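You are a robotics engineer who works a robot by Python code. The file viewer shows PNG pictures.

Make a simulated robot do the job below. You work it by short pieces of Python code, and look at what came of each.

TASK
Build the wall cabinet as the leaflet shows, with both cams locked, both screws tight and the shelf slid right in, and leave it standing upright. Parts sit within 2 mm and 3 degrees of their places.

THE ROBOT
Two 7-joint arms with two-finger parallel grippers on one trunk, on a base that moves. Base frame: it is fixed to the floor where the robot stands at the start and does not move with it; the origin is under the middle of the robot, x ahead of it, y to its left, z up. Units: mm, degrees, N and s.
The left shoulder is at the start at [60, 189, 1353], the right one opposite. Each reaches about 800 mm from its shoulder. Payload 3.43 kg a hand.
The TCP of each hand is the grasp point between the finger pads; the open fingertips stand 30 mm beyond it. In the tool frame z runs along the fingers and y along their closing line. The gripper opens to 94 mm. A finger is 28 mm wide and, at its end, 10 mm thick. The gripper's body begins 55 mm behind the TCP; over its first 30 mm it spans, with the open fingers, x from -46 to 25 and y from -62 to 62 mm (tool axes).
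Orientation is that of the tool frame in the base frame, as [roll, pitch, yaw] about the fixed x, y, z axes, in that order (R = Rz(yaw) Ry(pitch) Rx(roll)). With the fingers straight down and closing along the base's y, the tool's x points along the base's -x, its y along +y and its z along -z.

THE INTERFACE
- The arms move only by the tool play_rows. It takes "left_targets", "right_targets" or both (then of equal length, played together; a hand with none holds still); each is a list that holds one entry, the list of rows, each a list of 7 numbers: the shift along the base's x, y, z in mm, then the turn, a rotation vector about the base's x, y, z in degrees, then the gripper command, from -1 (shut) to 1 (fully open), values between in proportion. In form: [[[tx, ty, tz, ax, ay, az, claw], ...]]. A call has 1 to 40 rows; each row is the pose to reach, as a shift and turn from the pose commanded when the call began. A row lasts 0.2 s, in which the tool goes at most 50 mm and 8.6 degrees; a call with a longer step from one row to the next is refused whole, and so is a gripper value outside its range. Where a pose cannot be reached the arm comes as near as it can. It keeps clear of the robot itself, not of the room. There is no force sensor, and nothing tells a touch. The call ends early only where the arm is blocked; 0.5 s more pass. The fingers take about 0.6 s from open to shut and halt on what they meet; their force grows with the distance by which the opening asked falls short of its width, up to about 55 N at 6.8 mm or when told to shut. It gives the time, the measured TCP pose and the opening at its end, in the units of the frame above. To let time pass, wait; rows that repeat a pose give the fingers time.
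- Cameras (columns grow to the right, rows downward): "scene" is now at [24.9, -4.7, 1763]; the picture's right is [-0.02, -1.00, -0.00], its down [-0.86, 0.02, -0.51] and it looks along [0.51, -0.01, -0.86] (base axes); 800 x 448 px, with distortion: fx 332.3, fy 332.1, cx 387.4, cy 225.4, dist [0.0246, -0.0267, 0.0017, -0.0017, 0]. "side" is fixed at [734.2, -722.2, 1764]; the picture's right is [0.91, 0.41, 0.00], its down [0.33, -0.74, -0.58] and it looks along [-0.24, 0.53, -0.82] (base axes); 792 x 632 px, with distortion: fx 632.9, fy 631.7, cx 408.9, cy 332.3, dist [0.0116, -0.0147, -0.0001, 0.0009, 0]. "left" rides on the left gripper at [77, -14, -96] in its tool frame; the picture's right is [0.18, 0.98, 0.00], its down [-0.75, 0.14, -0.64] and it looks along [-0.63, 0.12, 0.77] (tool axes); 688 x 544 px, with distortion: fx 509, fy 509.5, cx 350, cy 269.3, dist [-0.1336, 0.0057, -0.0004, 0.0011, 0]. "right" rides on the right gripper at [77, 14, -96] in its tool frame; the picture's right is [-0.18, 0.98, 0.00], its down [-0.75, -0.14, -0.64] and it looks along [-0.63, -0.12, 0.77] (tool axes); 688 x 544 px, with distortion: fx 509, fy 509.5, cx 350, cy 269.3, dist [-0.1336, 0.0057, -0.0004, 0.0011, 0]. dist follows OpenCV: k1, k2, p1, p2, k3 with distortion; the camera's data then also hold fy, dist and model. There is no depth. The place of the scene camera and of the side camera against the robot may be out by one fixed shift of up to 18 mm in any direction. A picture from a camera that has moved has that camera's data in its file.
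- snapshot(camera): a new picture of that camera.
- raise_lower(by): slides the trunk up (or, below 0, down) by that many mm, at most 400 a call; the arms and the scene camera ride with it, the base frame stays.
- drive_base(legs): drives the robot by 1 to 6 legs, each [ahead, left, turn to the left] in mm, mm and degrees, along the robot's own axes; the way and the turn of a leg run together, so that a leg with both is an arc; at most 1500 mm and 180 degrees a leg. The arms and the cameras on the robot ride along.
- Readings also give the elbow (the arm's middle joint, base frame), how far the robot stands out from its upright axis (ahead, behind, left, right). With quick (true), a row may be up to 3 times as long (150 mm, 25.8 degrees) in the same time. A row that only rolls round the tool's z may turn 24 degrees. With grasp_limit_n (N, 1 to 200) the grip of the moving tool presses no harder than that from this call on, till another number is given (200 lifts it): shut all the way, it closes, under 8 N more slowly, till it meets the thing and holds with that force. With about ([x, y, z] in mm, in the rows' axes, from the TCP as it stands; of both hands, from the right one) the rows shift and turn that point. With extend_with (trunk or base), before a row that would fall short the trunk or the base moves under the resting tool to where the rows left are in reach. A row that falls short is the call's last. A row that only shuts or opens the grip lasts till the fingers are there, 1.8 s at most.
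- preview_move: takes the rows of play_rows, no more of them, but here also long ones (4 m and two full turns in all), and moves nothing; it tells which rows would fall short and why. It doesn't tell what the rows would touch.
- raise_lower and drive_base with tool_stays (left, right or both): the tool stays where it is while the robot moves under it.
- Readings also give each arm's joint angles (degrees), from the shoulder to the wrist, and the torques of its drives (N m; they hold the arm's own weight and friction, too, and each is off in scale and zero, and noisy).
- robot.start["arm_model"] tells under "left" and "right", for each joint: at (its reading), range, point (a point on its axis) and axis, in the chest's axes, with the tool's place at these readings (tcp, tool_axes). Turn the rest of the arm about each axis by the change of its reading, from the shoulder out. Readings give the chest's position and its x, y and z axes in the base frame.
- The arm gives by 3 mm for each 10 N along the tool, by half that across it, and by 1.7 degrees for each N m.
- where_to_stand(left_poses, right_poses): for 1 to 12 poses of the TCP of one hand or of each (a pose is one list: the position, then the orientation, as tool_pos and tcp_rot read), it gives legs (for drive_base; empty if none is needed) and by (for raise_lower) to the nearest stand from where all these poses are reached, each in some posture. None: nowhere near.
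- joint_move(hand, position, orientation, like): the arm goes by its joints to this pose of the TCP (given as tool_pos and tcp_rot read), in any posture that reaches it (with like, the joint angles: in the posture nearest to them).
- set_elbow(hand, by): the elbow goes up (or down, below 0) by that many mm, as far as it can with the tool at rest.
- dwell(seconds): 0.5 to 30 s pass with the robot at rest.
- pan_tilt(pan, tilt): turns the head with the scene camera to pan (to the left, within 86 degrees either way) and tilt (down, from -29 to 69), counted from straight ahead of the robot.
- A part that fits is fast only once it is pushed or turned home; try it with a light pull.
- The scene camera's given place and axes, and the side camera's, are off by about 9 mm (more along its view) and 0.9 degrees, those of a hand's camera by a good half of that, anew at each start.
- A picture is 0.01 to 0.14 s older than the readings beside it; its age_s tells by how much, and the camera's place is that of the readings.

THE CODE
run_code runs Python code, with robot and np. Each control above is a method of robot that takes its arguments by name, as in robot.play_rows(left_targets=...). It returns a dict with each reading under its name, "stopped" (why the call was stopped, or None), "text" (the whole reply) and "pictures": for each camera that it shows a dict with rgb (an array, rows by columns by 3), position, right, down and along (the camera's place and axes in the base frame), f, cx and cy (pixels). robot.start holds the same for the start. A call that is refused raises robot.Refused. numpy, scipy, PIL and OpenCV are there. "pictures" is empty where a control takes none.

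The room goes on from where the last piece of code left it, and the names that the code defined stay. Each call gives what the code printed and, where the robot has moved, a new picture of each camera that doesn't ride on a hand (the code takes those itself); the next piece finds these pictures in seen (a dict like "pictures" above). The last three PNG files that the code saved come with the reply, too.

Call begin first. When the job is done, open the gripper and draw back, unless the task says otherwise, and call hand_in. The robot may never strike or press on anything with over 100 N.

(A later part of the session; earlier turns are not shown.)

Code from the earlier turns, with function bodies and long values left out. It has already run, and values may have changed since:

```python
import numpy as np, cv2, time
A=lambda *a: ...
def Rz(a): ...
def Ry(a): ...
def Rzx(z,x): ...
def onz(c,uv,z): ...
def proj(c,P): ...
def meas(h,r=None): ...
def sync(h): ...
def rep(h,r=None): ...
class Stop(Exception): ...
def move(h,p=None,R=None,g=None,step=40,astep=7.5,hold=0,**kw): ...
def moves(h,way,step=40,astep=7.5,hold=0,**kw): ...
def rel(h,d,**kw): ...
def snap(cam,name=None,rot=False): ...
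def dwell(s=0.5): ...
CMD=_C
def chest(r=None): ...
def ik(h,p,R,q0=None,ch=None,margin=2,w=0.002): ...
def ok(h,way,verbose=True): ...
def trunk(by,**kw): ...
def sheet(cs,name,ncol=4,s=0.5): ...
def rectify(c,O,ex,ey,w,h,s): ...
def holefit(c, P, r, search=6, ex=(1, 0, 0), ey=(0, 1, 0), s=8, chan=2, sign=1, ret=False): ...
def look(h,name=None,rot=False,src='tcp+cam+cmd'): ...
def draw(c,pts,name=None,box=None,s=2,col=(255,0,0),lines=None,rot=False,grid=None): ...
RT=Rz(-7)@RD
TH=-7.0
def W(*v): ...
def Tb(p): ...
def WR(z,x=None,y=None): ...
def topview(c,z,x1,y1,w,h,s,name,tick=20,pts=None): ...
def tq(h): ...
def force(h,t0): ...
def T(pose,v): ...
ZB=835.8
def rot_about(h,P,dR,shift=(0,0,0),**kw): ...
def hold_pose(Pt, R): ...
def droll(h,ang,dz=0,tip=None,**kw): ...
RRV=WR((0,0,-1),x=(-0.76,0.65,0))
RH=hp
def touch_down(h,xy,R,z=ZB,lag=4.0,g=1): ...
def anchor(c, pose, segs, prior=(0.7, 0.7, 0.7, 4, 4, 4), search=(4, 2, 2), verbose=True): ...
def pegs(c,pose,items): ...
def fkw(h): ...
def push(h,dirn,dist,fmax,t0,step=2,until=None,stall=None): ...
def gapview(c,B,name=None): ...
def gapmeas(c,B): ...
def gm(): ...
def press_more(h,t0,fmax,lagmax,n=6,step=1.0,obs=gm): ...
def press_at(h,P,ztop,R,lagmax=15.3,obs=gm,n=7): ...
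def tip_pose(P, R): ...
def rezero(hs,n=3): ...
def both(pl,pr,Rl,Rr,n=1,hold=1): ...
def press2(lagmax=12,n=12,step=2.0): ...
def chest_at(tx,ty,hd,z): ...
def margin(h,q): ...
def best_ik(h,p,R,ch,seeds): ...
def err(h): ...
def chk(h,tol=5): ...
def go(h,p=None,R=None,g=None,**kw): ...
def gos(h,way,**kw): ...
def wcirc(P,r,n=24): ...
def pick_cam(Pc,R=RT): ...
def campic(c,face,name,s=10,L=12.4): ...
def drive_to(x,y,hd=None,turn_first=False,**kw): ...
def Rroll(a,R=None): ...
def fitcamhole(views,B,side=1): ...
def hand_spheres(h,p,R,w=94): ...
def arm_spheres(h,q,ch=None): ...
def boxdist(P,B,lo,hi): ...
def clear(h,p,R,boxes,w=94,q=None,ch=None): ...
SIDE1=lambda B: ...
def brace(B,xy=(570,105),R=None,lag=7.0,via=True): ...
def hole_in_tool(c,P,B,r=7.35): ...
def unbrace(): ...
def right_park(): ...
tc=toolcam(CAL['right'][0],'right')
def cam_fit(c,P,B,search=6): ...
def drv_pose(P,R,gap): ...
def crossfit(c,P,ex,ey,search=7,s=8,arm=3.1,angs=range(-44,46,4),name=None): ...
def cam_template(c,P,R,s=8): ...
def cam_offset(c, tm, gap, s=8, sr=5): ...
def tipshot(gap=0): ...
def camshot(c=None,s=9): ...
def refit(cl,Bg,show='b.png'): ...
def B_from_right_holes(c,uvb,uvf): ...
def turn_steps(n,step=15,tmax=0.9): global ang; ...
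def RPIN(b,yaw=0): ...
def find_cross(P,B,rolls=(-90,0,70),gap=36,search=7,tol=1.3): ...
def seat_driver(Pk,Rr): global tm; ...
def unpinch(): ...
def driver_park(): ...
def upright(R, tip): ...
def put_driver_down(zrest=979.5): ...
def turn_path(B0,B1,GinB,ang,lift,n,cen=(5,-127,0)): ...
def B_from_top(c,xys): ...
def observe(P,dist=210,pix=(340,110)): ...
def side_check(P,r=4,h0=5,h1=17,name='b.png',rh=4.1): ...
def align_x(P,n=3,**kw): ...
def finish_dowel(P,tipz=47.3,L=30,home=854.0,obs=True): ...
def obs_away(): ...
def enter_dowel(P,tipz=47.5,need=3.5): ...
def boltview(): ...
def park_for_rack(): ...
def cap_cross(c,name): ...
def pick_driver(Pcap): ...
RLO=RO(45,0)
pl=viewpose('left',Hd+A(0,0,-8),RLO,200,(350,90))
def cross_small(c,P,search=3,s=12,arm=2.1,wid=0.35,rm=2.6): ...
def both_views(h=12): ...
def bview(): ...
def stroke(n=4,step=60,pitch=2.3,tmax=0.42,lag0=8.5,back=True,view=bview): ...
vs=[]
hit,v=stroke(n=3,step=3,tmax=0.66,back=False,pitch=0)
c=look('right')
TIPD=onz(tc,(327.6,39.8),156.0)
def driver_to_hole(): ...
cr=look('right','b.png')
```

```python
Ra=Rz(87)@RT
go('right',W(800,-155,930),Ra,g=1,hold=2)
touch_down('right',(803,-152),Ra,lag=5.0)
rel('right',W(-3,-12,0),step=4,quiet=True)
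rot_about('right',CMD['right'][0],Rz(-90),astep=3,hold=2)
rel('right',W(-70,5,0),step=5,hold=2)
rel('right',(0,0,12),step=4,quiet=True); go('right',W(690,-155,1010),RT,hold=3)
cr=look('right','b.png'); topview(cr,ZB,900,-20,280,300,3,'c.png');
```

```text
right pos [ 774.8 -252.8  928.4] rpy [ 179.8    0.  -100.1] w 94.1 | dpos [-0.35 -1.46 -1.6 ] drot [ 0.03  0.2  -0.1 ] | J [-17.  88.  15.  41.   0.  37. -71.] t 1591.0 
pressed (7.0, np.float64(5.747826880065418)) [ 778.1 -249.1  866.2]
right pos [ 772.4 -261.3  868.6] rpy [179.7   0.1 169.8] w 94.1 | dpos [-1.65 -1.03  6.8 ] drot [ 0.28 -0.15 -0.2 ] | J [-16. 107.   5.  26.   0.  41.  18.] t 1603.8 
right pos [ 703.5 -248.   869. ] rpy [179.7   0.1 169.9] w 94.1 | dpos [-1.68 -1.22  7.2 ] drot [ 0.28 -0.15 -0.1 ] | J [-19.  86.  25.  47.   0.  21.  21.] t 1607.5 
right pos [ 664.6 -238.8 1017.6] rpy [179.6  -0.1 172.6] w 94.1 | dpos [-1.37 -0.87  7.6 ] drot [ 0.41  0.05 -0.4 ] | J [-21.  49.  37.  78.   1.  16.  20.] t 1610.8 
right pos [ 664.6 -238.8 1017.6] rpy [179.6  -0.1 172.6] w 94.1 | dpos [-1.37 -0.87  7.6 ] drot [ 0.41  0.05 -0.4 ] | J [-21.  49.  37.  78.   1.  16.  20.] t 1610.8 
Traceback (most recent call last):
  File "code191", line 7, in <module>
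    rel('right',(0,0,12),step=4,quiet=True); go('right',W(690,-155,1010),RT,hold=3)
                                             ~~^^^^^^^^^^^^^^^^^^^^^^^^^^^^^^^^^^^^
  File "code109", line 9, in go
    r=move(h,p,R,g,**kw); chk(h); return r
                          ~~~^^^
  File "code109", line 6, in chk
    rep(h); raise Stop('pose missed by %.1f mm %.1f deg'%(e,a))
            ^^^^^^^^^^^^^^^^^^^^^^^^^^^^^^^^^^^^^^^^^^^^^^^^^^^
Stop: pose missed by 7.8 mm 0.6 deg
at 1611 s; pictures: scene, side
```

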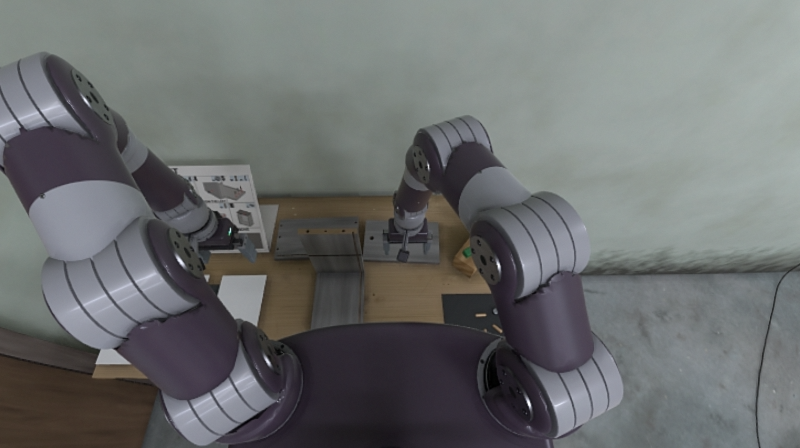

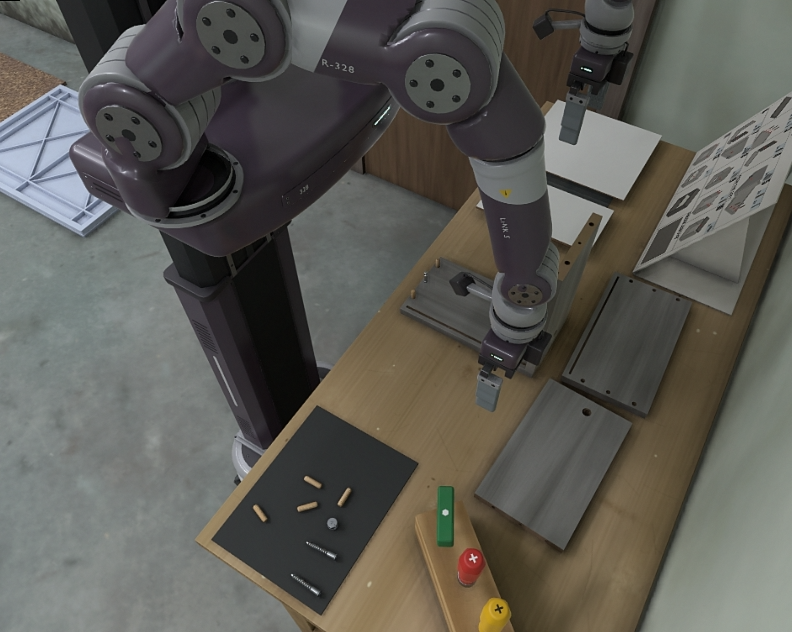

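```python
sync('right'); 
go('left',CMD['left'][0]+A(0,0,40),RT,quiet=True)
trunk(1335-chest()[0][2]); rezero(['right'],2); print(Tb(CMD['left'][0]))
def touch_force(h,xy,R,z=ZB,f=16,g=1,maxlag=8):
    go(h,W(xy[0],xy[1],z+30+25),R,g=g,quiet=True,hold=1)
    move(h,W(xy[0],xy[1],z+30+3),R,step=8,hold=2,quiet=True); t0=tq(h); rep(h)
    for i in range(10):
        rel(h,(0,0,-1.8),hold=1,quiet=True); F=force(h,t0); lag=meas(h)[0][2]-CMD[h][0][2]
        if (F[2]>f and lag>3.5) or lag>maxlag: break
    print('pressed lag %.1f'%lag,F.round(0),meas(h)[0]); return t0
go('right',W(780,-155,940),Ra,g=1,hold=1)
t0=touch_force('right',(803,-152),Ra)
rel('right',W(-3,-12,0),step=4,quiet=True); print(force('right',t0).round(0))
rot_about('right',CMD['right'][0],Rz(-90),astep=3,hold=2); print(force('right',t0).round(0))
snap('side','a.png');
```

```text
chest [250.7, -136.8, 1336.6] None []
right rezero [ 0.05 -0.05  0.15] [0.15 0.05 0.15] [ 0.01  0.1  -0.  ]
[ 607.98  248.24 1142.5 ]
right pos [ 754.6 -248.6  940.5] rpy [179.7   0.1 -99.8] w 94.1 | dpos [-0.7  0.3  0.5] drot [0.15 0.28 0.2 ] | J [-17.  67.  25.  56.   0.  32. -70.] t 1617.6 
right pos [ 778.4 -249.7  868.7] rpy [179.7  -0.1 -99.9] w 94.1 | dpos [-0.09 -0.97 -0.1 ] drot [-0.05  0.31  0.1 ] | J [-17.  89.  15.  38.   0.  38. -71.] t 1619.6 
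pressed lag 8.0 [-6. -2. 22.] [ 780.2 -248.2  866. ]
[-1.  6. 18.]
right pos [ 778.5 -260.3  865.2] rpy [179.9   0.4 171.1] w 93.5 | dpos [ 4.45 -0.03  7.2 ] drot [ 0.03 -0.41  1.1 ] | J [-16.  89.  15.  38.   0.  37.  17.] t 1630.4 
[-1.  0. 19.]
at 1630 s; pictures: scene, side, a.png
```

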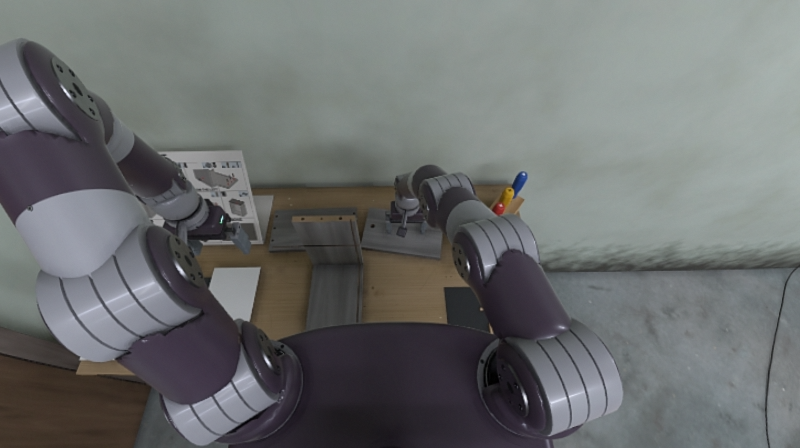

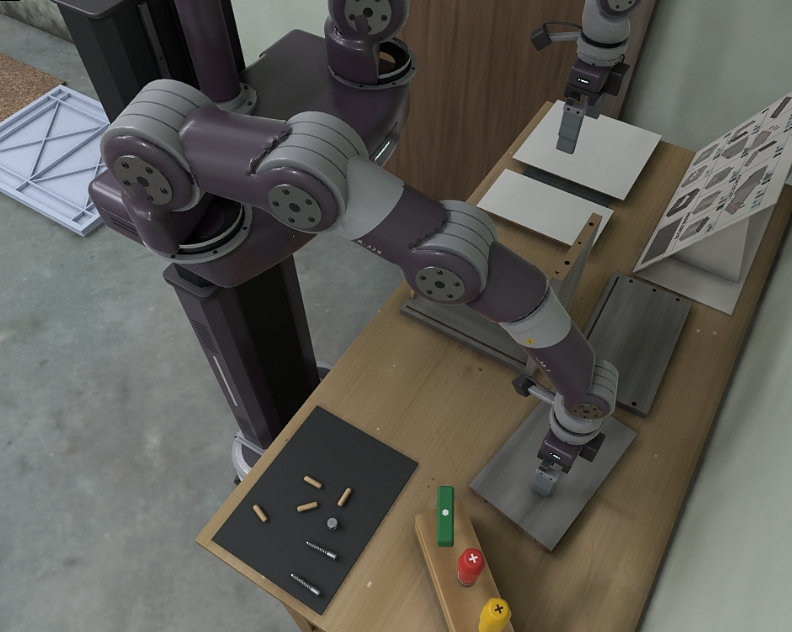

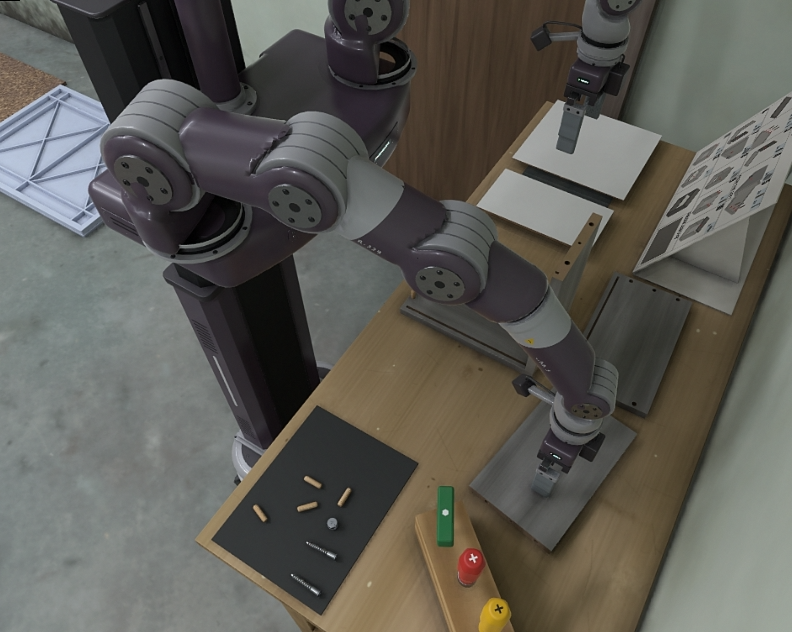

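```python
import inspect
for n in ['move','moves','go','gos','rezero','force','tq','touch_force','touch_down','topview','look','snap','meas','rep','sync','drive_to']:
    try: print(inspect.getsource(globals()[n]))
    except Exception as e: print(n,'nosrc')
p=CMD['right'][0].copy(); p[2]=900
move('right',p,step=10)
move('right',p+A(0,0,80))
rep('right')
```

```text
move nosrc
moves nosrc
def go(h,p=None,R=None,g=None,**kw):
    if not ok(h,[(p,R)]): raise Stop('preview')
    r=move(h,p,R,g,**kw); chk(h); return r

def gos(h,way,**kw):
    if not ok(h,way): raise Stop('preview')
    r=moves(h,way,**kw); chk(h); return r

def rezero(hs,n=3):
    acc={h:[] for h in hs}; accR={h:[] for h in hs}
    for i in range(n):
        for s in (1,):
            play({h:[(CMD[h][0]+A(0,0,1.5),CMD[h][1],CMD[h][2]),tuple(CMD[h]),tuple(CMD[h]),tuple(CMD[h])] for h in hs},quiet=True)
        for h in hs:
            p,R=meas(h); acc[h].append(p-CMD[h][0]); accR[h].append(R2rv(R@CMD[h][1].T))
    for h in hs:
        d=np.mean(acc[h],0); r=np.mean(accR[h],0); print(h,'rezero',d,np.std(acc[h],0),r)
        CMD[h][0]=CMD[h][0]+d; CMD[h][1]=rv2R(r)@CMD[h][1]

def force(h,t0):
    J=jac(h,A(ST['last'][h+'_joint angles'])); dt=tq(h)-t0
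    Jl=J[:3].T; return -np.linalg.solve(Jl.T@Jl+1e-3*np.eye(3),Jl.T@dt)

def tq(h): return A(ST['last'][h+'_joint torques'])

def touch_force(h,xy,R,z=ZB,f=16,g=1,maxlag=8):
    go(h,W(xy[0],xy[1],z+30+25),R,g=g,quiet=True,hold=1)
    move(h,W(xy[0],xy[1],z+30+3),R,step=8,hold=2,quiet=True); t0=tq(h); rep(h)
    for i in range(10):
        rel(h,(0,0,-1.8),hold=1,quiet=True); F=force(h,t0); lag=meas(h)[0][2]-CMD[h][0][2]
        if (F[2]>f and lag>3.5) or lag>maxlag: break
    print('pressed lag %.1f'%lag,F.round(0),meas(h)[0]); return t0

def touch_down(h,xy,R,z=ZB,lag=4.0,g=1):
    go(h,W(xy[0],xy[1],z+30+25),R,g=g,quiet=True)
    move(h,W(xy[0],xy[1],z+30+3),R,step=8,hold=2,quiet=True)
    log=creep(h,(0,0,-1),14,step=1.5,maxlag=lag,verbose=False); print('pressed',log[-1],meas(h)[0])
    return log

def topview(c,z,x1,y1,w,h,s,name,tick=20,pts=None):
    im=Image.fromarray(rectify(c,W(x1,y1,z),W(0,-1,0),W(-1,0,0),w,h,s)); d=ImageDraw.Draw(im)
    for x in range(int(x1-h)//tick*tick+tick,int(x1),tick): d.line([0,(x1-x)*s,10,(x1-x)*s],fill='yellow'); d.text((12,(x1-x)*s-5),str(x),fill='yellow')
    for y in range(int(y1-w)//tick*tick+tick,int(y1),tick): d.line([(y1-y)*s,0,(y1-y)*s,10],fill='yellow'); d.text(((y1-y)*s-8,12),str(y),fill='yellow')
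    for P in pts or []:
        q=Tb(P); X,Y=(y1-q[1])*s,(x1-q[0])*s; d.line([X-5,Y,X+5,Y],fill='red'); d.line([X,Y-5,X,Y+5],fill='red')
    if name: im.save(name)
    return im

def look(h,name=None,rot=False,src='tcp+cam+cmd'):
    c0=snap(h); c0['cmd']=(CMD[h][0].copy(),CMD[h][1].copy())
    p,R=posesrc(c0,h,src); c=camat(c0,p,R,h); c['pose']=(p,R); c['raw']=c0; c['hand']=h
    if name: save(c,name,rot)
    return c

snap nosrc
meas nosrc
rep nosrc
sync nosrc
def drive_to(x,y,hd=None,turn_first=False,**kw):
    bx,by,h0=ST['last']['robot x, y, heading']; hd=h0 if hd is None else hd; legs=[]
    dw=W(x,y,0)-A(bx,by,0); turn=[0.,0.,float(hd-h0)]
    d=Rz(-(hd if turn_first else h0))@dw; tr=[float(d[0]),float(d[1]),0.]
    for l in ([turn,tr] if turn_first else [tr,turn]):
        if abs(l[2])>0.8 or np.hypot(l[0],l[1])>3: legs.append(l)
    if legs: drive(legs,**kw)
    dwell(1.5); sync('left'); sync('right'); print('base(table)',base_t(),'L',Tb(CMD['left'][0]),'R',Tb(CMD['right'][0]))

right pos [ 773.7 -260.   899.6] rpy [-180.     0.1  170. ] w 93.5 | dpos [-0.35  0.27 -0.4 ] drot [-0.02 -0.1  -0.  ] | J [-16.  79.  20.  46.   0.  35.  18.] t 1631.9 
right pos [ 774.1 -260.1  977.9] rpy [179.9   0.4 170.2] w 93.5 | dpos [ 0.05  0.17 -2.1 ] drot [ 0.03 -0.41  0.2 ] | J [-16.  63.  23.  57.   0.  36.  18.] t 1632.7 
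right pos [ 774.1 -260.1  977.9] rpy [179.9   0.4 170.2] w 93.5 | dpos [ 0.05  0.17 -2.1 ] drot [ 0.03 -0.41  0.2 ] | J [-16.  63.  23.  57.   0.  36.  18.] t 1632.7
at 1633 s; pictures: scene, side
```

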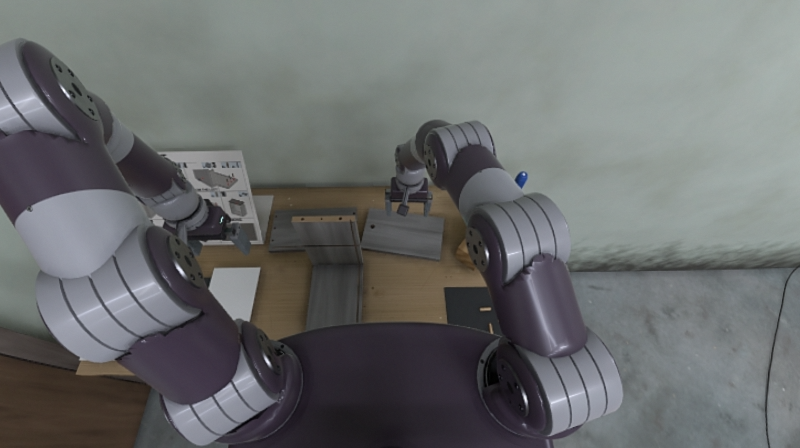

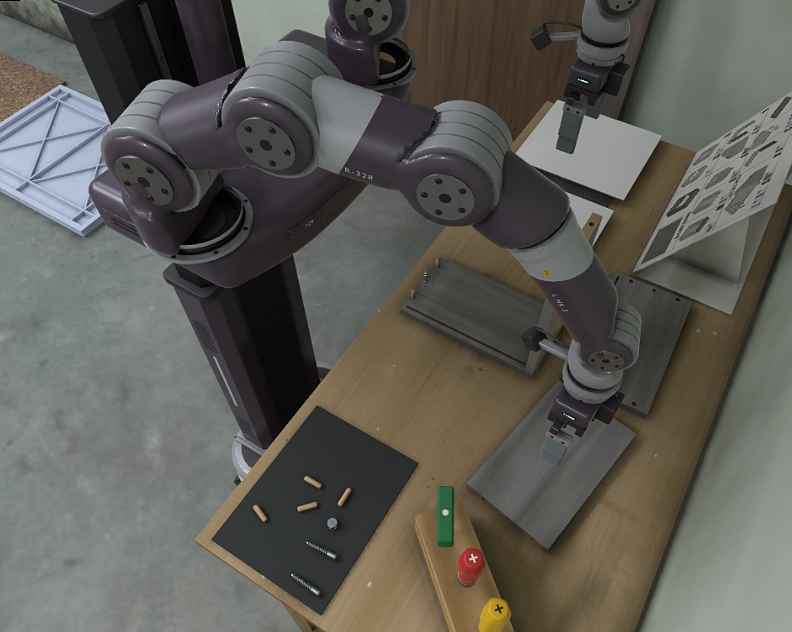

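```python
print(Tb(CMD['right'][0]))
topview(seen['side'],835.8,1000,300,860,620,1.2,'a.png',tick=50)
topview(seen['scene'],835.8,1000,300,860,620,1.2,'b.png',tick=50)
c=look('right','c.png')
```

```text
[ 800. -164.  980.]
at 1633 s; pictures: a.png, b.png, c.png
```

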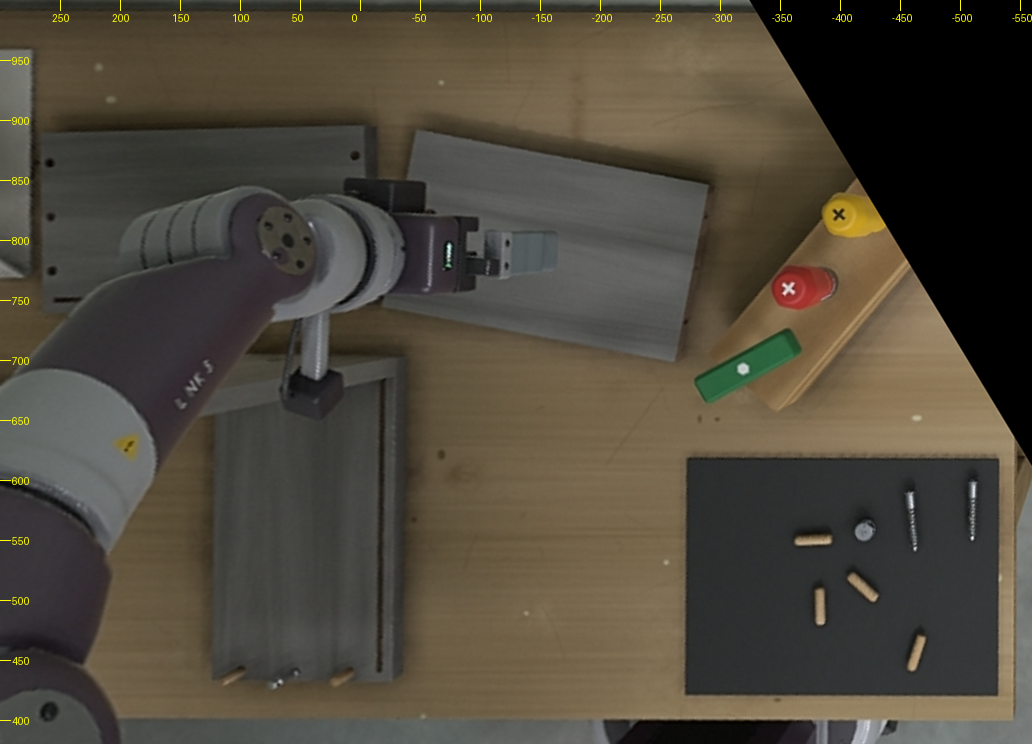

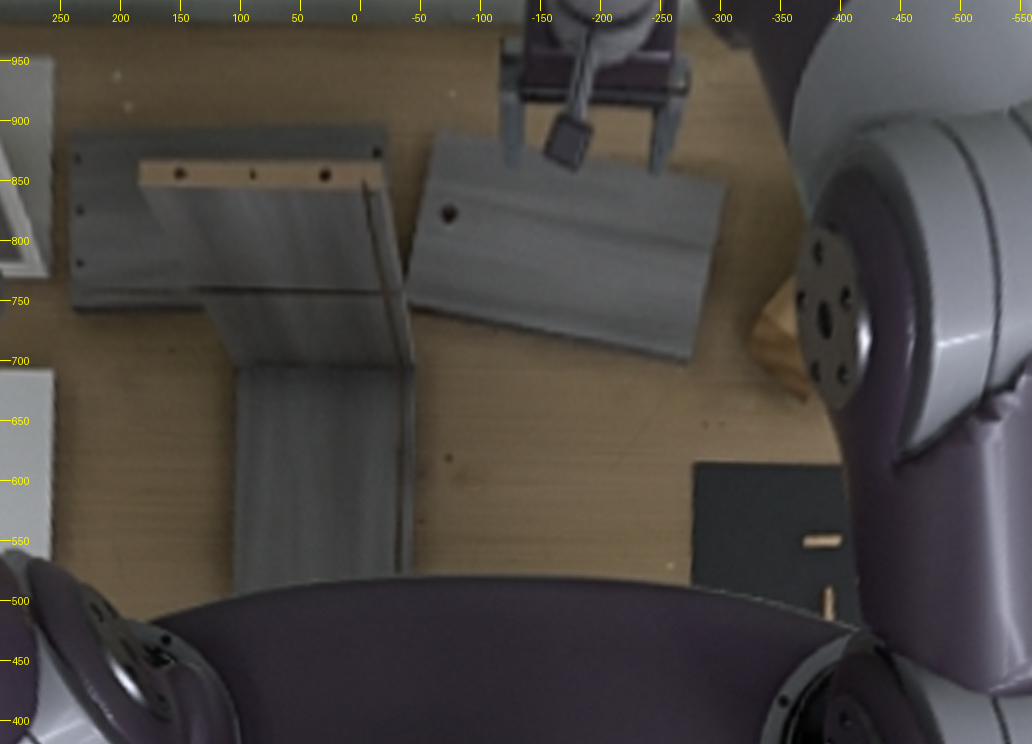

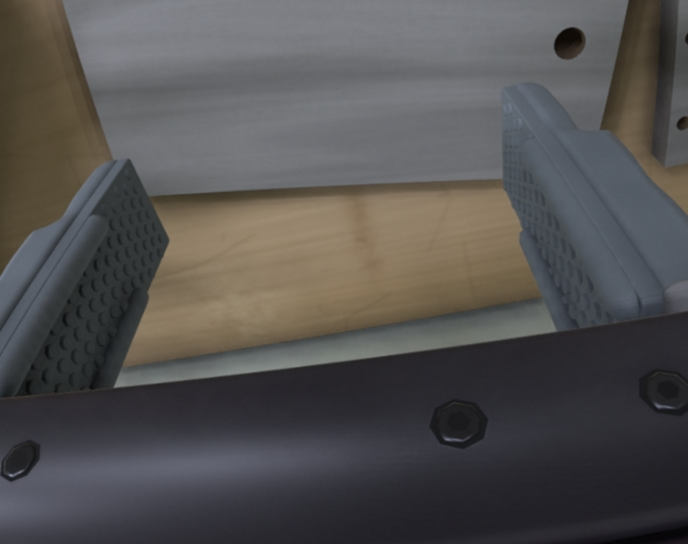

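```python
import cv2
from scipy.ndimage import map_coordinates, gaussian_filter
from scipy.optimize import minimize
def woodness(rgb):
    f=rgb.astype(float)+8; return gaussian_filter((f[...,0]-f[...,2])/(f[...,0]+f[...,2]),0.7)
def projN(c,Ps): return np.array([proj(c,P) for P in Ps])
def rect_corners(q,L,D=150):
    # q=(x,y,yaw) table frame; panel-x = depth, panel-y = length
    Rm=Rz(q[2])[:2,:2]; return [A(q[0],q[1])+Rm@A(sx*D/2,sy*L/2) for sx,sy in((1,1),(1,-1),(-1,-1),(-1,1))]
def fit_rect(c,q0,L,D=150,rng=(14,14,8),name='a.png',box=(1000,50,500,620)):
    x1,y1,w,h=box; s=1.0
    wt=woodness(rectify(c,W(x1,y1,835.8),W(0,-1,0),W(-1,0,0),w,h,s)); wb=woodness(rectify(c,W(x1,y1,819.8),W(0,-1,0),W(-1,0,0),w,h,s))
    cp=Tb(c['position'])[:2]; ts=np.linspace(0.04,0.96,30)[:,None]
    def sc(q,det=False):
        C=rect_corners(q,L,D); out=[]
        for i in range(4):
            a,b=C[i],C[(i+1)%4]; n=(a+b)/2-A(q[0],q[1]); n/=np.linalg.norm(n); P=a+(b-a)*ts
            im=wb if (i%2==0 and n@(cp-(a+b)/2)>0) else wt
            g=lambda P:map_coordinates(im,[(x1-P[:,0])*s,(y1-P[:,1])*s],order=1,mode='nearest')
            out.append(np.clip(g(P+2*n)-g(P-2*n),-0.02,0.2).mean()*(1 if i%2==0 else .6))
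        return out if det else -sum(out)
    best=sorted([(sc(A(q0)+A(dx,dy,da)),tuple(A(q0)+A(dx,dy,da))) for dx in np.arange(-rng[0],rng[0]+.1,3.5) for dy in np.arange(-rng[1],rng[1]+.1,3.5) for da in np.arange(-rng[2],rng[2]+.1,2)])[:3]
    r=min([minimize(sc,b[1],method='Nelder-Mead',options=dict(initial_simplex=A(b[1])+np.vstack([np.zeros(3),np.eye(3)*2]))) for b in best],key=lambda r:r.fun)
    print('rect',r.x.round(1),np.round(sc(r.x,True),2),[tuple(p.round()) for p in rect_corners(r.x,L,D)])
    if name: topview(c,835.8,x1,y1,w,h,1.3,name,tick=50,pts=[W(p[0],p[1],835.8) for p in rect_corners(r.x,L,D)])
    return r.x
qS=fit_rect(seen['side'],(796,-155,-10.5),249)
```

```text
rect [ 795.5 -154.1  -10.7] [0.16 0.08 0.13 0.03] [(np.float64(892.0), np.float64(-46.0)), (np.float64(846.0), np.float64(-290.0)), (np.float64(699.0), np.float64(-262.0)), (np.float64(745.0), np.float64(-18.0))]
at 1633 s; pictures: a.png
```

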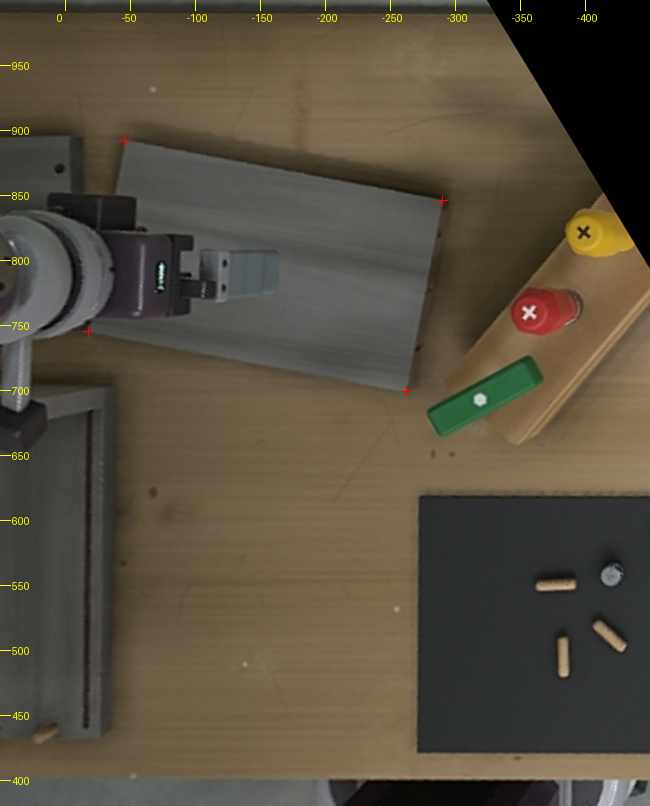

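```python
def RA(th,t=22):
    t=np.radians(t); return Rz(th)@WR((0,-np.sin(t),-np.cos(t)),x=(0,np.cos(t),-np.sin(t)))
def pan(q,v): 
    p=A(q[0],q[1])+Rz(q[2])[:2,:2]@A(v); return p
def qrot(q,piv,d):
    c=A(piv)+Rz(d)[:2,:2]@(A(q[:2])-A(piv)); return A(c[0],c[1],q[2]+d)
IB=(W(0,0,0),Rz(TH))
BOX_side=(IB,(690,-31,820),(710,123,1086))
BOX_tools=((W(717,-360,0),Rz(TH-40.5)),(-45,-30,820),(240,30,960))
BOX_drv=((W(770,-403,0),Rz(TH-40.5)),(-20,-20,820),(160,20,1020))
def pathA(q,d,n=4,v=(86,-100),piv=None):
    piv=pan(q,(-75,124.5)) if piv is None else piv; out=[]
    for k in range(n+1):
        qq=qrot(q,piv,d*k/n); P=pan(qq,v); R=RA(qq[2]); out.append((hold_pose(W(P[0],P[1],824),R),R))
    return out
for p,R in pathA(qS,-40):
    r=ik('right',p,R); print(Tb(p).round(),r, clear('right',p,R,[BOX_side,BOX_tools,BOX_drv],w=0))
```

```text
[ 861. -270.  857.] (array([-10.1 , 114.02, -12.31,  28.64, -24.38,  53.  , 124.73]), 25.64237336682694) [178, 89, 103]
[ 815. -286.  857.] (array([ -8.83, 109.8 , -12.31,  40.09, -23.42,  53.  , 134.75]), 9.667730523818655) [171, 54, 80]
[ 768. -295.  857.] (array([ -8.03,  94.17,  12.4 ,  37.58, -21.69,  51.97, 144.29]), 0.0002939586887019823) [165, 25, 49]
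[ 719. -294.  857.] (array([ -7.72,  88.95,   9.13,  58.86, -21.79,  41.87, 156.8 ]), 0.0004461217878954106) [159, 1, 33]
[ 672. -286.  857.] (array([ -8.28,  88.29,   2.84,  75.99, -20.37,  33.57, 167.71]), 0.0004848887357663914) [152, -19, 65]
at 1633 s; pictures: none, as the robot has not moved
```

```python
def shove(h,pts,Rs,zt=824,zh=875,show=True):
    way=[(hold_pose(W(P[0],P[1],zt),R),R) for P,R in zip(pts,Rs)]
    if show:
        for p,R in way: r=ik(h,p,R); print(Tb(p).round(),r[0].round(),round(r[1],1),clear(h,p,R,[BOX_side,BOX_tools,BOX_drv],w=0))
    up=A(0,0,zh-zt)
    go(h,way[0][0]+up+A(0,0,25),way[0][1],g=-1,quiet=True)
    go(h,way[0][0]+A(0,0,20),way[0][1],hold=2,quiet=True); t0=tq(h)
    move(h,way[0][0],way[0][1],step=5,hold=2,quiet=True); print('down',(meas(h)[0]-CMD[h][0]).round(1),force(h,t0).round())
    if abs(meas(h)[0][2]-CMD[h][0][2])>3.5: raise Stop('landed on something')
    for w in way[1:]:
        move(h,w[0],w[1],step=5,astep=3,quiet=True)
    print('end',(meas(h)[0]-CMD[h][0]).round(1),force(h,t0).round())
    back=way[-2][0]-way[-1][0]; back[2]=0; back*=5/np.linalg.norm(back)
    move(h,way[-1][0]+back,step=5,quiet=True); move(h,way[-1][0]+back+up,step=20,quiet=True)
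def ptsrot(q,v,piv,d,n,app):
    pts=[pan(qrot(q,piv,d*k/n),v) for k in range(n+1)]
    return [pan(q,A(v)+A(app))]+pts,[q[2]]+[q[2]+d*k/n for k in range(n+1)]
pts,ths=ptsrot(qS,(86,-92),pan(qS,(-75,124.5)),-17,3,(13,0))
shove('right',pts,[RA(t,6) for t in ths])
qS1=fit_rect(snap('side'),qrot(qS,pan(qS,(-75,124.5)),-17),249,rng=(21,21,10))
```

```text
[ 874. -273.  855.] [ -5. 117. -12.  20.  -7.  53. 109.] 18.0 [214, 76, 85]
[ 861. -271.  855.] [ -5. 116. -12.  22.  -7.  53. 109.] 10.4 [202, 70, 81]
[ 835. -281.  855.] [ -4. 105.   2.  26.  -7.  50. 115.] 0.0 [199, 48, 68]
[ 809. -289.  855.] [ -3.  96.   4.  45.  -9.  38. 122.] 0.0 [196, 29, 55]
[ 782. -294.  855.] [ -3.  86.  17.  48.  -9.  33. 128.] 0.0 [192, 11, 37]
PREVIEW right hand would fall short: row 4 (row 4: joint 6 at its end (1 is at the shoulder); short by 3.0 mm and 2.0 degrees; the last pose is in reach with the trunk moved by -50.0 mm; with extend_with the robot looks for a place from which the rows are in reach)
Traceback (most recent call last):
  File "code199", line 19, in <module>
    shove('right',pts,[RA(t,6) for t in ths])
    ~~~~~^^^^^^^^^^^^^^^^^^^^^^^^^^^^^^^^^^^^
  File "code199", line 6, in shove
    go(h,way[0][0]+up+A(0,0,25),way[0][1],g=-1,quiet=True)
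    ~~^^^^^^^^^^^^^^^^^^^^^^^^^^^^^^^^^^^^^^^^^^^^^^^^^^^^
  File "code109", line 8, in go
    if not ok(h,[(p,R)]): raise Stop('preview')
                          ^^^^^^^^^^^^^^^^^^^^^
Stop: preview
at 1633 s; pictures: scene, side
```

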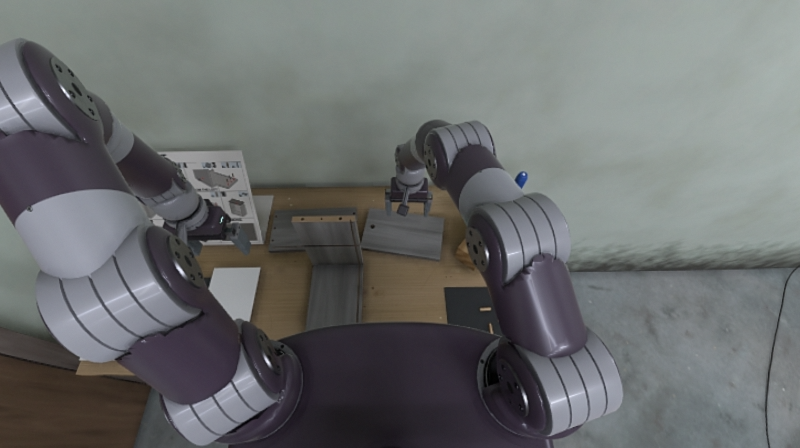

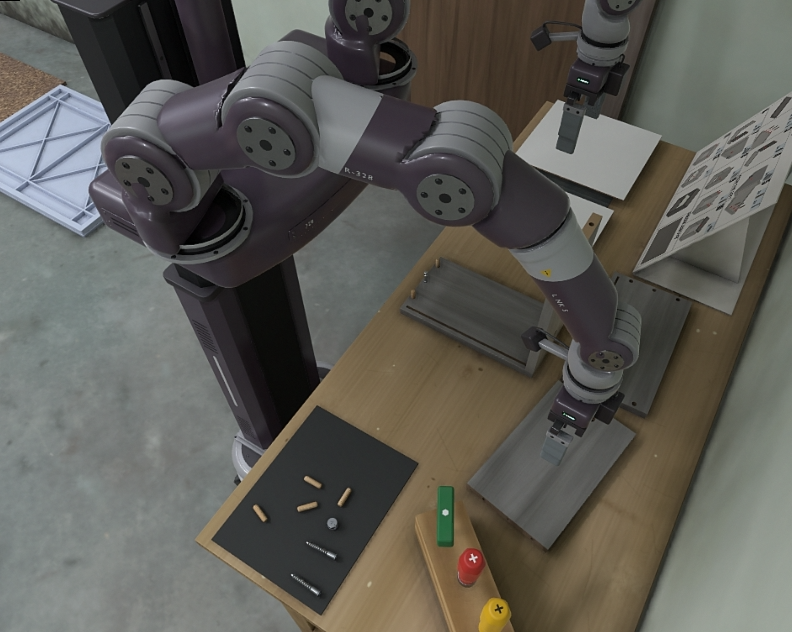

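```python
trunk(-50); dwell(0.8); sync('left'); sync('right'); print(chest()[0],Tb(CMD['left'][0]),Tb(CMD['right'][0]))
shove('right',pts,[RA(t,6) for t in ths])
qS1=fit_rect(snap('side'),qrot(qS,pan(qS,(-75,124.5)),-17),249,rng=(21,21,10))
```

```text
chest [251.2, -138.0, 1286.5] None []
[ 251.7 -137.9 1286.5] [ 607.77  249.13 1092.5 ] [ 800.24 -164.7   928.5 ]
[ 874. -273.  855.] [ -5. 107. -12.  32.  -7.  53. 109.] 6.8 [214, 76, 85]
[ 861. -271.  855.] [ -5. 105. -12.  35.  -7.  53. 110.] 0.3 [202, 70, 81]
[ 835. -281.  855.] [ -4.  88.  10.  40.  -8.  45. 116.] 0.0 [199, 48, 68]
[ 809. -289.  855.] [ -3.  82.  12.  52.  -9.  37. 122.] 0.0 [196, 29, 55]
[ 782. -294.  855.] [ -3.  74.  22.  55.  -9.  32. 128.] 0.0 [192, 11, 37]
PREVIEW right hand would fall short: row 1 (row 1: joint 6 at its end (1 is at the shoulder); short by 10.0 mm and 0.0 degrees; the last pose is in reach with the trunk moved by -50.0 mm; with extend_with the robot looks for a place from which the rows are in reach)
Traceback (most recent call last):
  File "code200", line 2, in <module>
    shove('right',pts,[RA(t,6) for t in ths])
    ~~~~~^^^^^^^^^^^^^^^^^^^^^^^^^^^^^^^^^^^^
  File "code199", line 7, in shove
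    go(h,way[0][0]+A(0,0,20),way[0][1],hold=2,quiet=True); t0=tq(h)
    ~~^^^^^^^^^^^^^^^^^^^^^^^^^^^^^^^^^^^^^^^^^^^^^^^^^^^
  File "code109", line 8, in go
    if not ok(h,[(p,R)]): raise Stop('preview')
                          ^^^^^^^^^^^^^^^^^^^^^
Stop: preview
at 1638 s; pictures: scene, side
```

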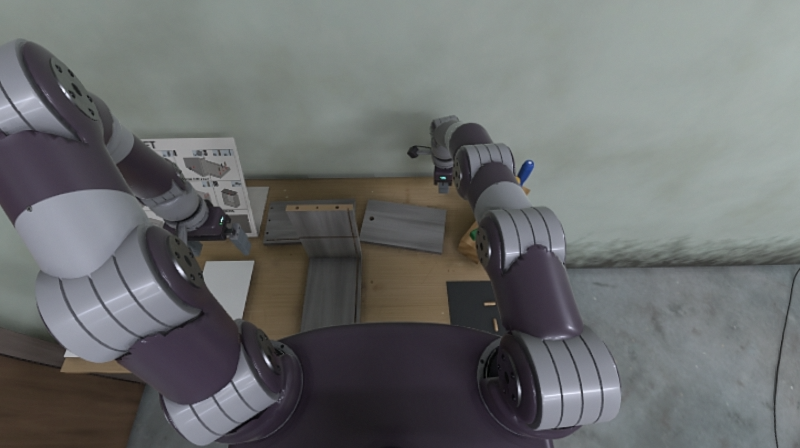

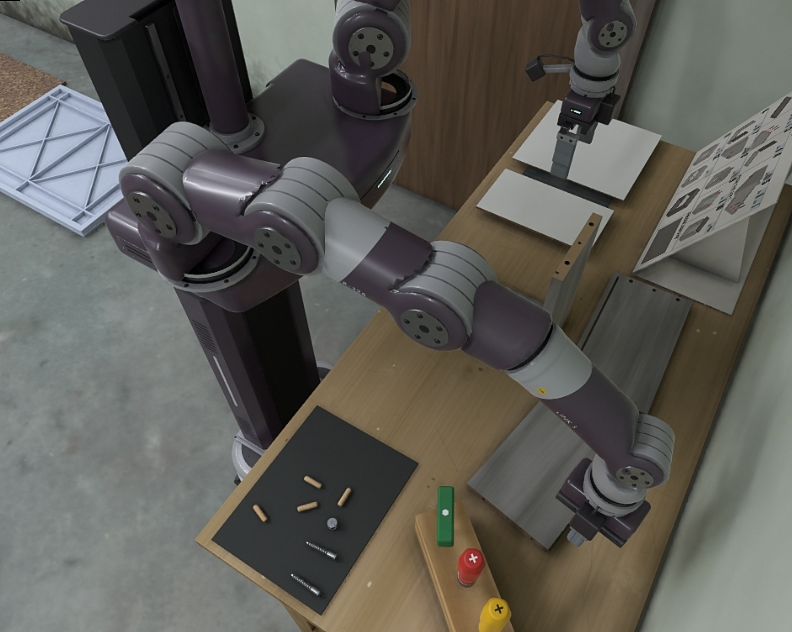

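```python
def RA(th,t=6,o=12):
    t=np.radians(t); return Rz(th)@Rz(TH)@Ry(-o)@Rzx((0,-np.sin(t),-np.cos(t)),(0,np.cos(t),-np.sin(t)))
print(Rz(-TH)@RA(0))
pts,ths=ptsrot(qS,(88,-92),pan(qS,(-75,124.5)),-17,3,(16,0))
shove('right',pts,[RA(t,6,o) for t,o in zip(ths,(13,12,10,8,6))],zt=825)
qS1=fit_rect(snap('side'),qrot(qS,pan(qS,(-75,124.5)),-17),249,rng=(21,21,10))
```

```text
[[ 0.02  0.98  0.21]
 [ 0.99 -0.   -0.1 ]
 [-0.1   0.21 -0.97]]
[ 872. -273.  855.] [ -6.  84.  20.  35. -18.  32. 122.] 0.0 [189, 67, 80]
[ 856. -270.  856.] [ -6.  79.  24.  38. -18.  30. 123.] 0.0 [178, 60, 78]
[ 832. -280.  856.] [ -6.  75.  28.  43. -19.  29. 129.] 0.0 [179, 42, 67]
[ 807. -288.  856.] [ -5.  71.  30.  49. -20.  27. 134.] 0.0 [180, 25, 55]
[ 781. -293.  856.] [ -4.  67.  34.  52. -19.  26. 139.] 0.0 [181, 9, 38]
down [-1.3 -0.4  0.4] [ 1.  0. -1.]
end [-1.   1.1  0.4] [ 4. -0. -1.]
rect [ 761.7 -148.4  -28.8] [0.06 0.07 0.07 0.08] [(np.float64(887.0), np.float64(-75.0)), (np.float64(767.0), np.float64(-294.0)), (np.float64(636.0), np.float64(-221.0)), (np.float64(756.0), np.float64(-3.0))]
at 1649 s; pictures: scene, side, a.png
```

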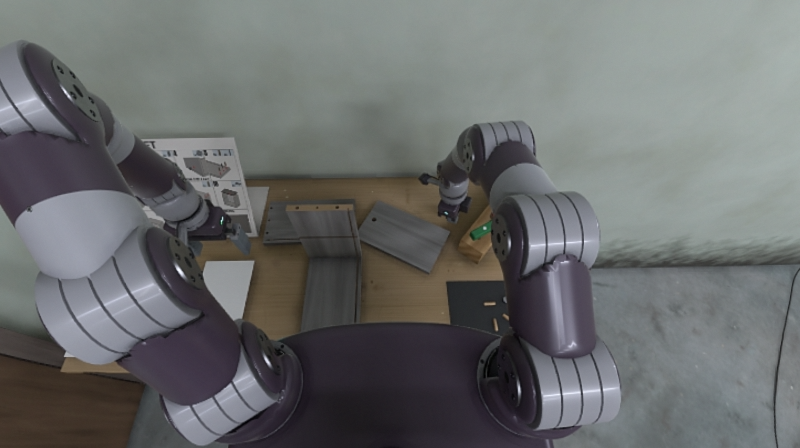

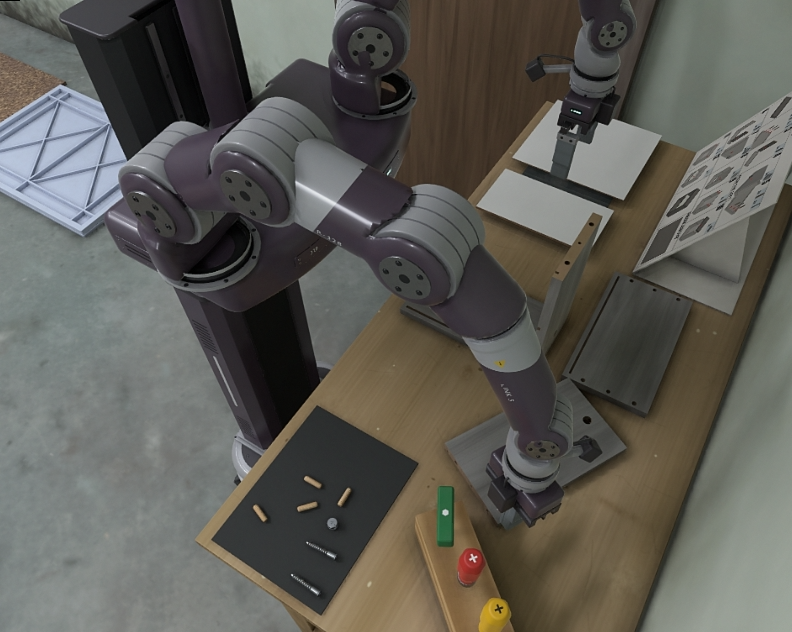

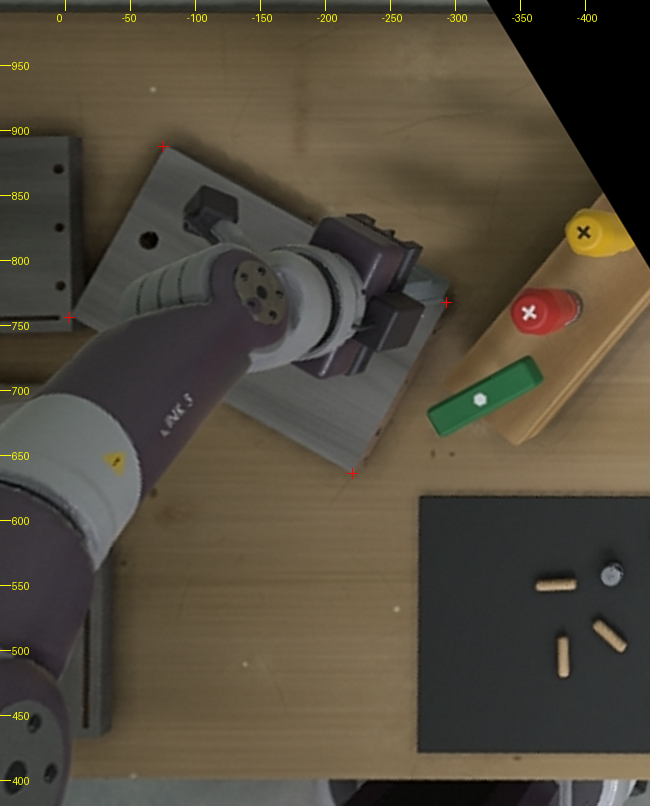

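```python
def trailer(q,v,path,L):
    q=A(q).astype(float); H=pan(q,v); out=[q.copy()]
    for Tg in path:
        n=int(np.linalg.norm(A(Tg)-H)/3)+1; d=(A(Tg)-H)/n
        for i in range(n):
            rear=H+Rz(q[2])[:2,:2]@A(0,L); H=H+d; u=rear-H; th=np.degrees(np.arctan2(-u[0],u[1]))
            c=H-Rz(th)[:2,:2]@A(v); q=A(c[0],c[1],th); out.append(q)
    return out
def pdist(q,P,L=249):
    v=Rz(-q[2])[:2,:2]@(A(P)-q[:2]); d=np.abs(v)-A(75,L/2); return np.linalg.norm(np.maximum(d,0))+min(d.max(),0)
for path in ([(665,-200),(560,-150),(470,-130)],[(660,-205),(560,-165),(460,-140)]):
  for L in(160,230):
    o=trailer(qS1,(0,-95),path,L)
    print(path,L,'end',o[-1].round(),'rack',round(min(pdist(q,(707,-312)) for q in o)),'mat',round(min(pdist(q,(617,-268)) for q in o)),'asm',round(min(pdist(q,(708,-29)) for q in o)),'maxy',[round(max(c[1] for c in rect_corners(q,249))) for q in o[::12]],'miny',[round(min(c[1] for c in rect_corners(q,249))) for q in o[::12]])
```

```text
[(665, -200), (560, -150), (470, -130)] 160 end [ 565. -130.  -90.] rack 30 mat 11 asm 21 maxy [-3, 1, -5, -17, -30, -42, -49, -54] miny [-294, -285, -273, -260, -244, -228, -219, -210]
[(665, -200), (560, -150), (470, -130)] 230 end [ 563. -112.  -79.] rack 35 mat 17 asm -20 maxy [-3, 7, 11, 9, 5, 0, -7, -12] miny [-294, -282, -270, -258, -244, -230, -222, -214]
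[(660, -205), (560, -165), (460, -140)] 160 end [ 555. -140.  -90.] rack 26 mat 2 asm 26 maxy [-3, -2, -10, -22, -36, -48, -57, -62] miny [-294, -288, -279, -269, -255, -242, -232, -222]
[(660, -205), (560, -165), (460, -140)] 230 end [ 553. -122.  -79.] rack 30 mat 7 asm -13 maxy [-3, 3, 5, 2, -3, -9, -16, -22] miny [-294, -286, -276, -266, -255, -243, -235, -226]
at 1649 s; pictures: none, as the robot has not moved
```

```python
def dragpt(h,P0,path,R,f=14,g=-1,up=60):
    go(h,W(P0[0],P0[1],ZB+30+50),R,g=g,quiet=True)
    t0=touch_force(h,P0,R,f=f,g=g,maxlag=6.5); z=CMD[h][0][2]
    for P in path:
        move(h,W(P[0],P[1],z),R,step=7,quiet=True); print('drag',Tb(meas(h)[0]).round(1),force(h,t0).round())
    m=meas(h)[0]; move(h,A(m[0],m[1],m[2]+6),step=4,quiet=True); move(h,CMD[h][0]+A(0,0,up),quiet=True)
H=pan(qS1,(0,-92)); print(H)
R_=RA(-30,0,0)
for P in(H,(640,-197)):
    p=W(P[0],P[1],866); r=ik('right',p,R_); print(r[0].round(),r[1],clear('right',p,R_,[BOX_side,BOX_tools,BOX_drv],w=0))
go('right',CMD['right'][0]+W(0,25,15),quiet=True)
dragpt('right',H,[(680,-215),(640,-197)],R_)
qS2=fit_rect(snap('side'),trailer(qS1,(0,-92),[(640,-197)],200)[-1],249,rng=(21,21,10))
```

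```text
[ 717.37 -229.04]
[ -9.  58.  38.  68.   0.  16. 129.] 0.00014970312044762662 [112, 27, 81]
[-17.  49.  48.  78.   1.   4. 135.] 0.00041613255053017564 [63, 53, 146]
Traceback (most recent call last):
  File "code203", line 11, in <module>
    go('right',CMD['right'][0]+W(0,25,15),quiet=True)
    ~~^^^^^^^^^^^^^^^^^^^^^^^^^^^^^^^^^^^^^^^^^^^^^^^
  File "code109", line 9, in go
    r=move(h,p,R,g,**kw); chk(h); return r
TypeError: 'list' object is not callable
at 1649 s; pictures: scene, side
```

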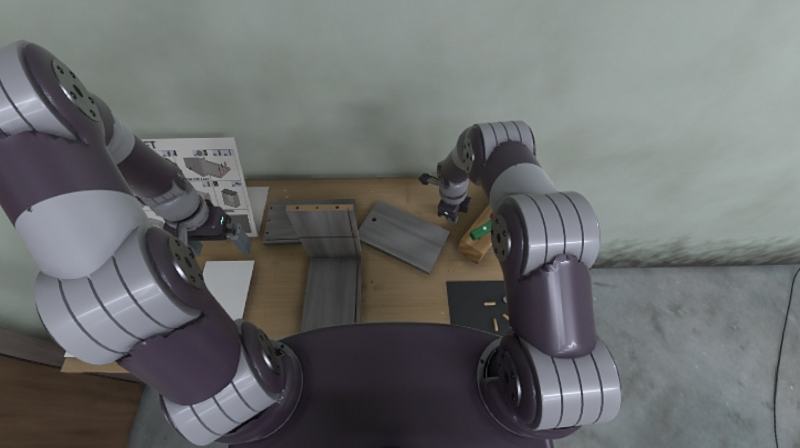

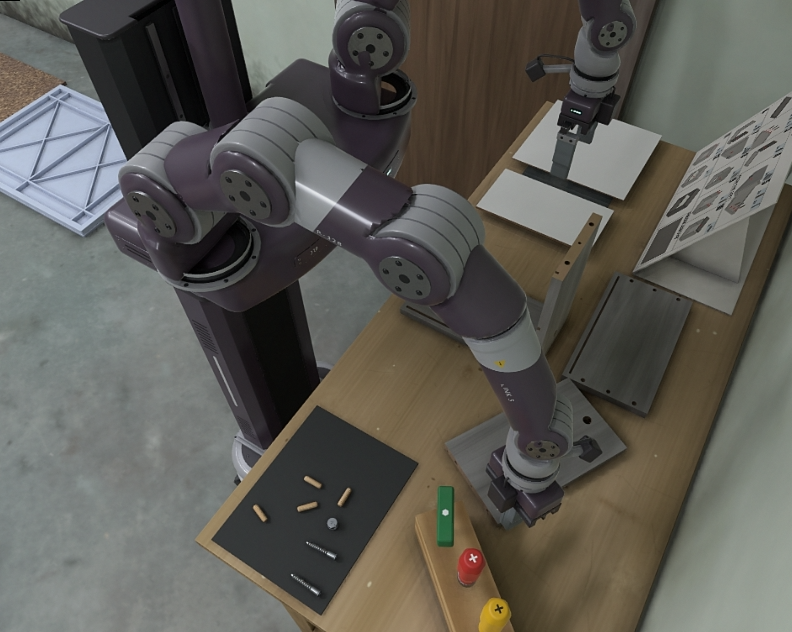

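```python
import dis,gc,types
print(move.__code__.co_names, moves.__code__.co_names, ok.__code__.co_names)
print([ (o_.__name__,o_.__code__.co_filename) for o_ in gc.get_objects() if isinstance(o_,types.FunctionType) and o_.__name__ in('path','pan','RA','pts')])
for f_ in (move,moves):
    print(f_.__name__,' '.join((i.opname[:9]+':'+str(i.argrepr)) if i.argrepr else i.opname[:9] for i in dis.get_instructions(f_)))
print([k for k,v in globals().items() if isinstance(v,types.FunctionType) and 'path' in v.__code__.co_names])
```

```text
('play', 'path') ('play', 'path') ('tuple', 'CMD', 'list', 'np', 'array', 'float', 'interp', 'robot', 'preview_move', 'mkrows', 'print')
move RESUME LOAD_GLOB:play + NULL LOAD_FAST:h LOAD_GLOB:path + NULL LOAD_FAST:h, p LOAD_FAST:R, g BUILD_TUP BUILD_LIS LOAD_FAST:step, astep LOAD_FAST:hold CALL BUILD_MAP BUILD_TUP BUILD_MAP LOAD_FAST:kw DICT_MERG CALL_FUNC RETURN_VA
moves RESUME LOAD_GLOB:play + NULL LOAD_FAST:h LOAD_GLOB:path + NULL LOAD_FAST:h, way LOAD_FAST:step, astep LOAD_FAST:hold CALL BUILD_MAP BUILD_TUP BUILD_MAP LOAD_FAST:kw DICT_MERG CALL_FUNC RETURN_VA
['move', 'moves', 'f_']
at 1649 s; pictures: none, as the robot has not moved
```

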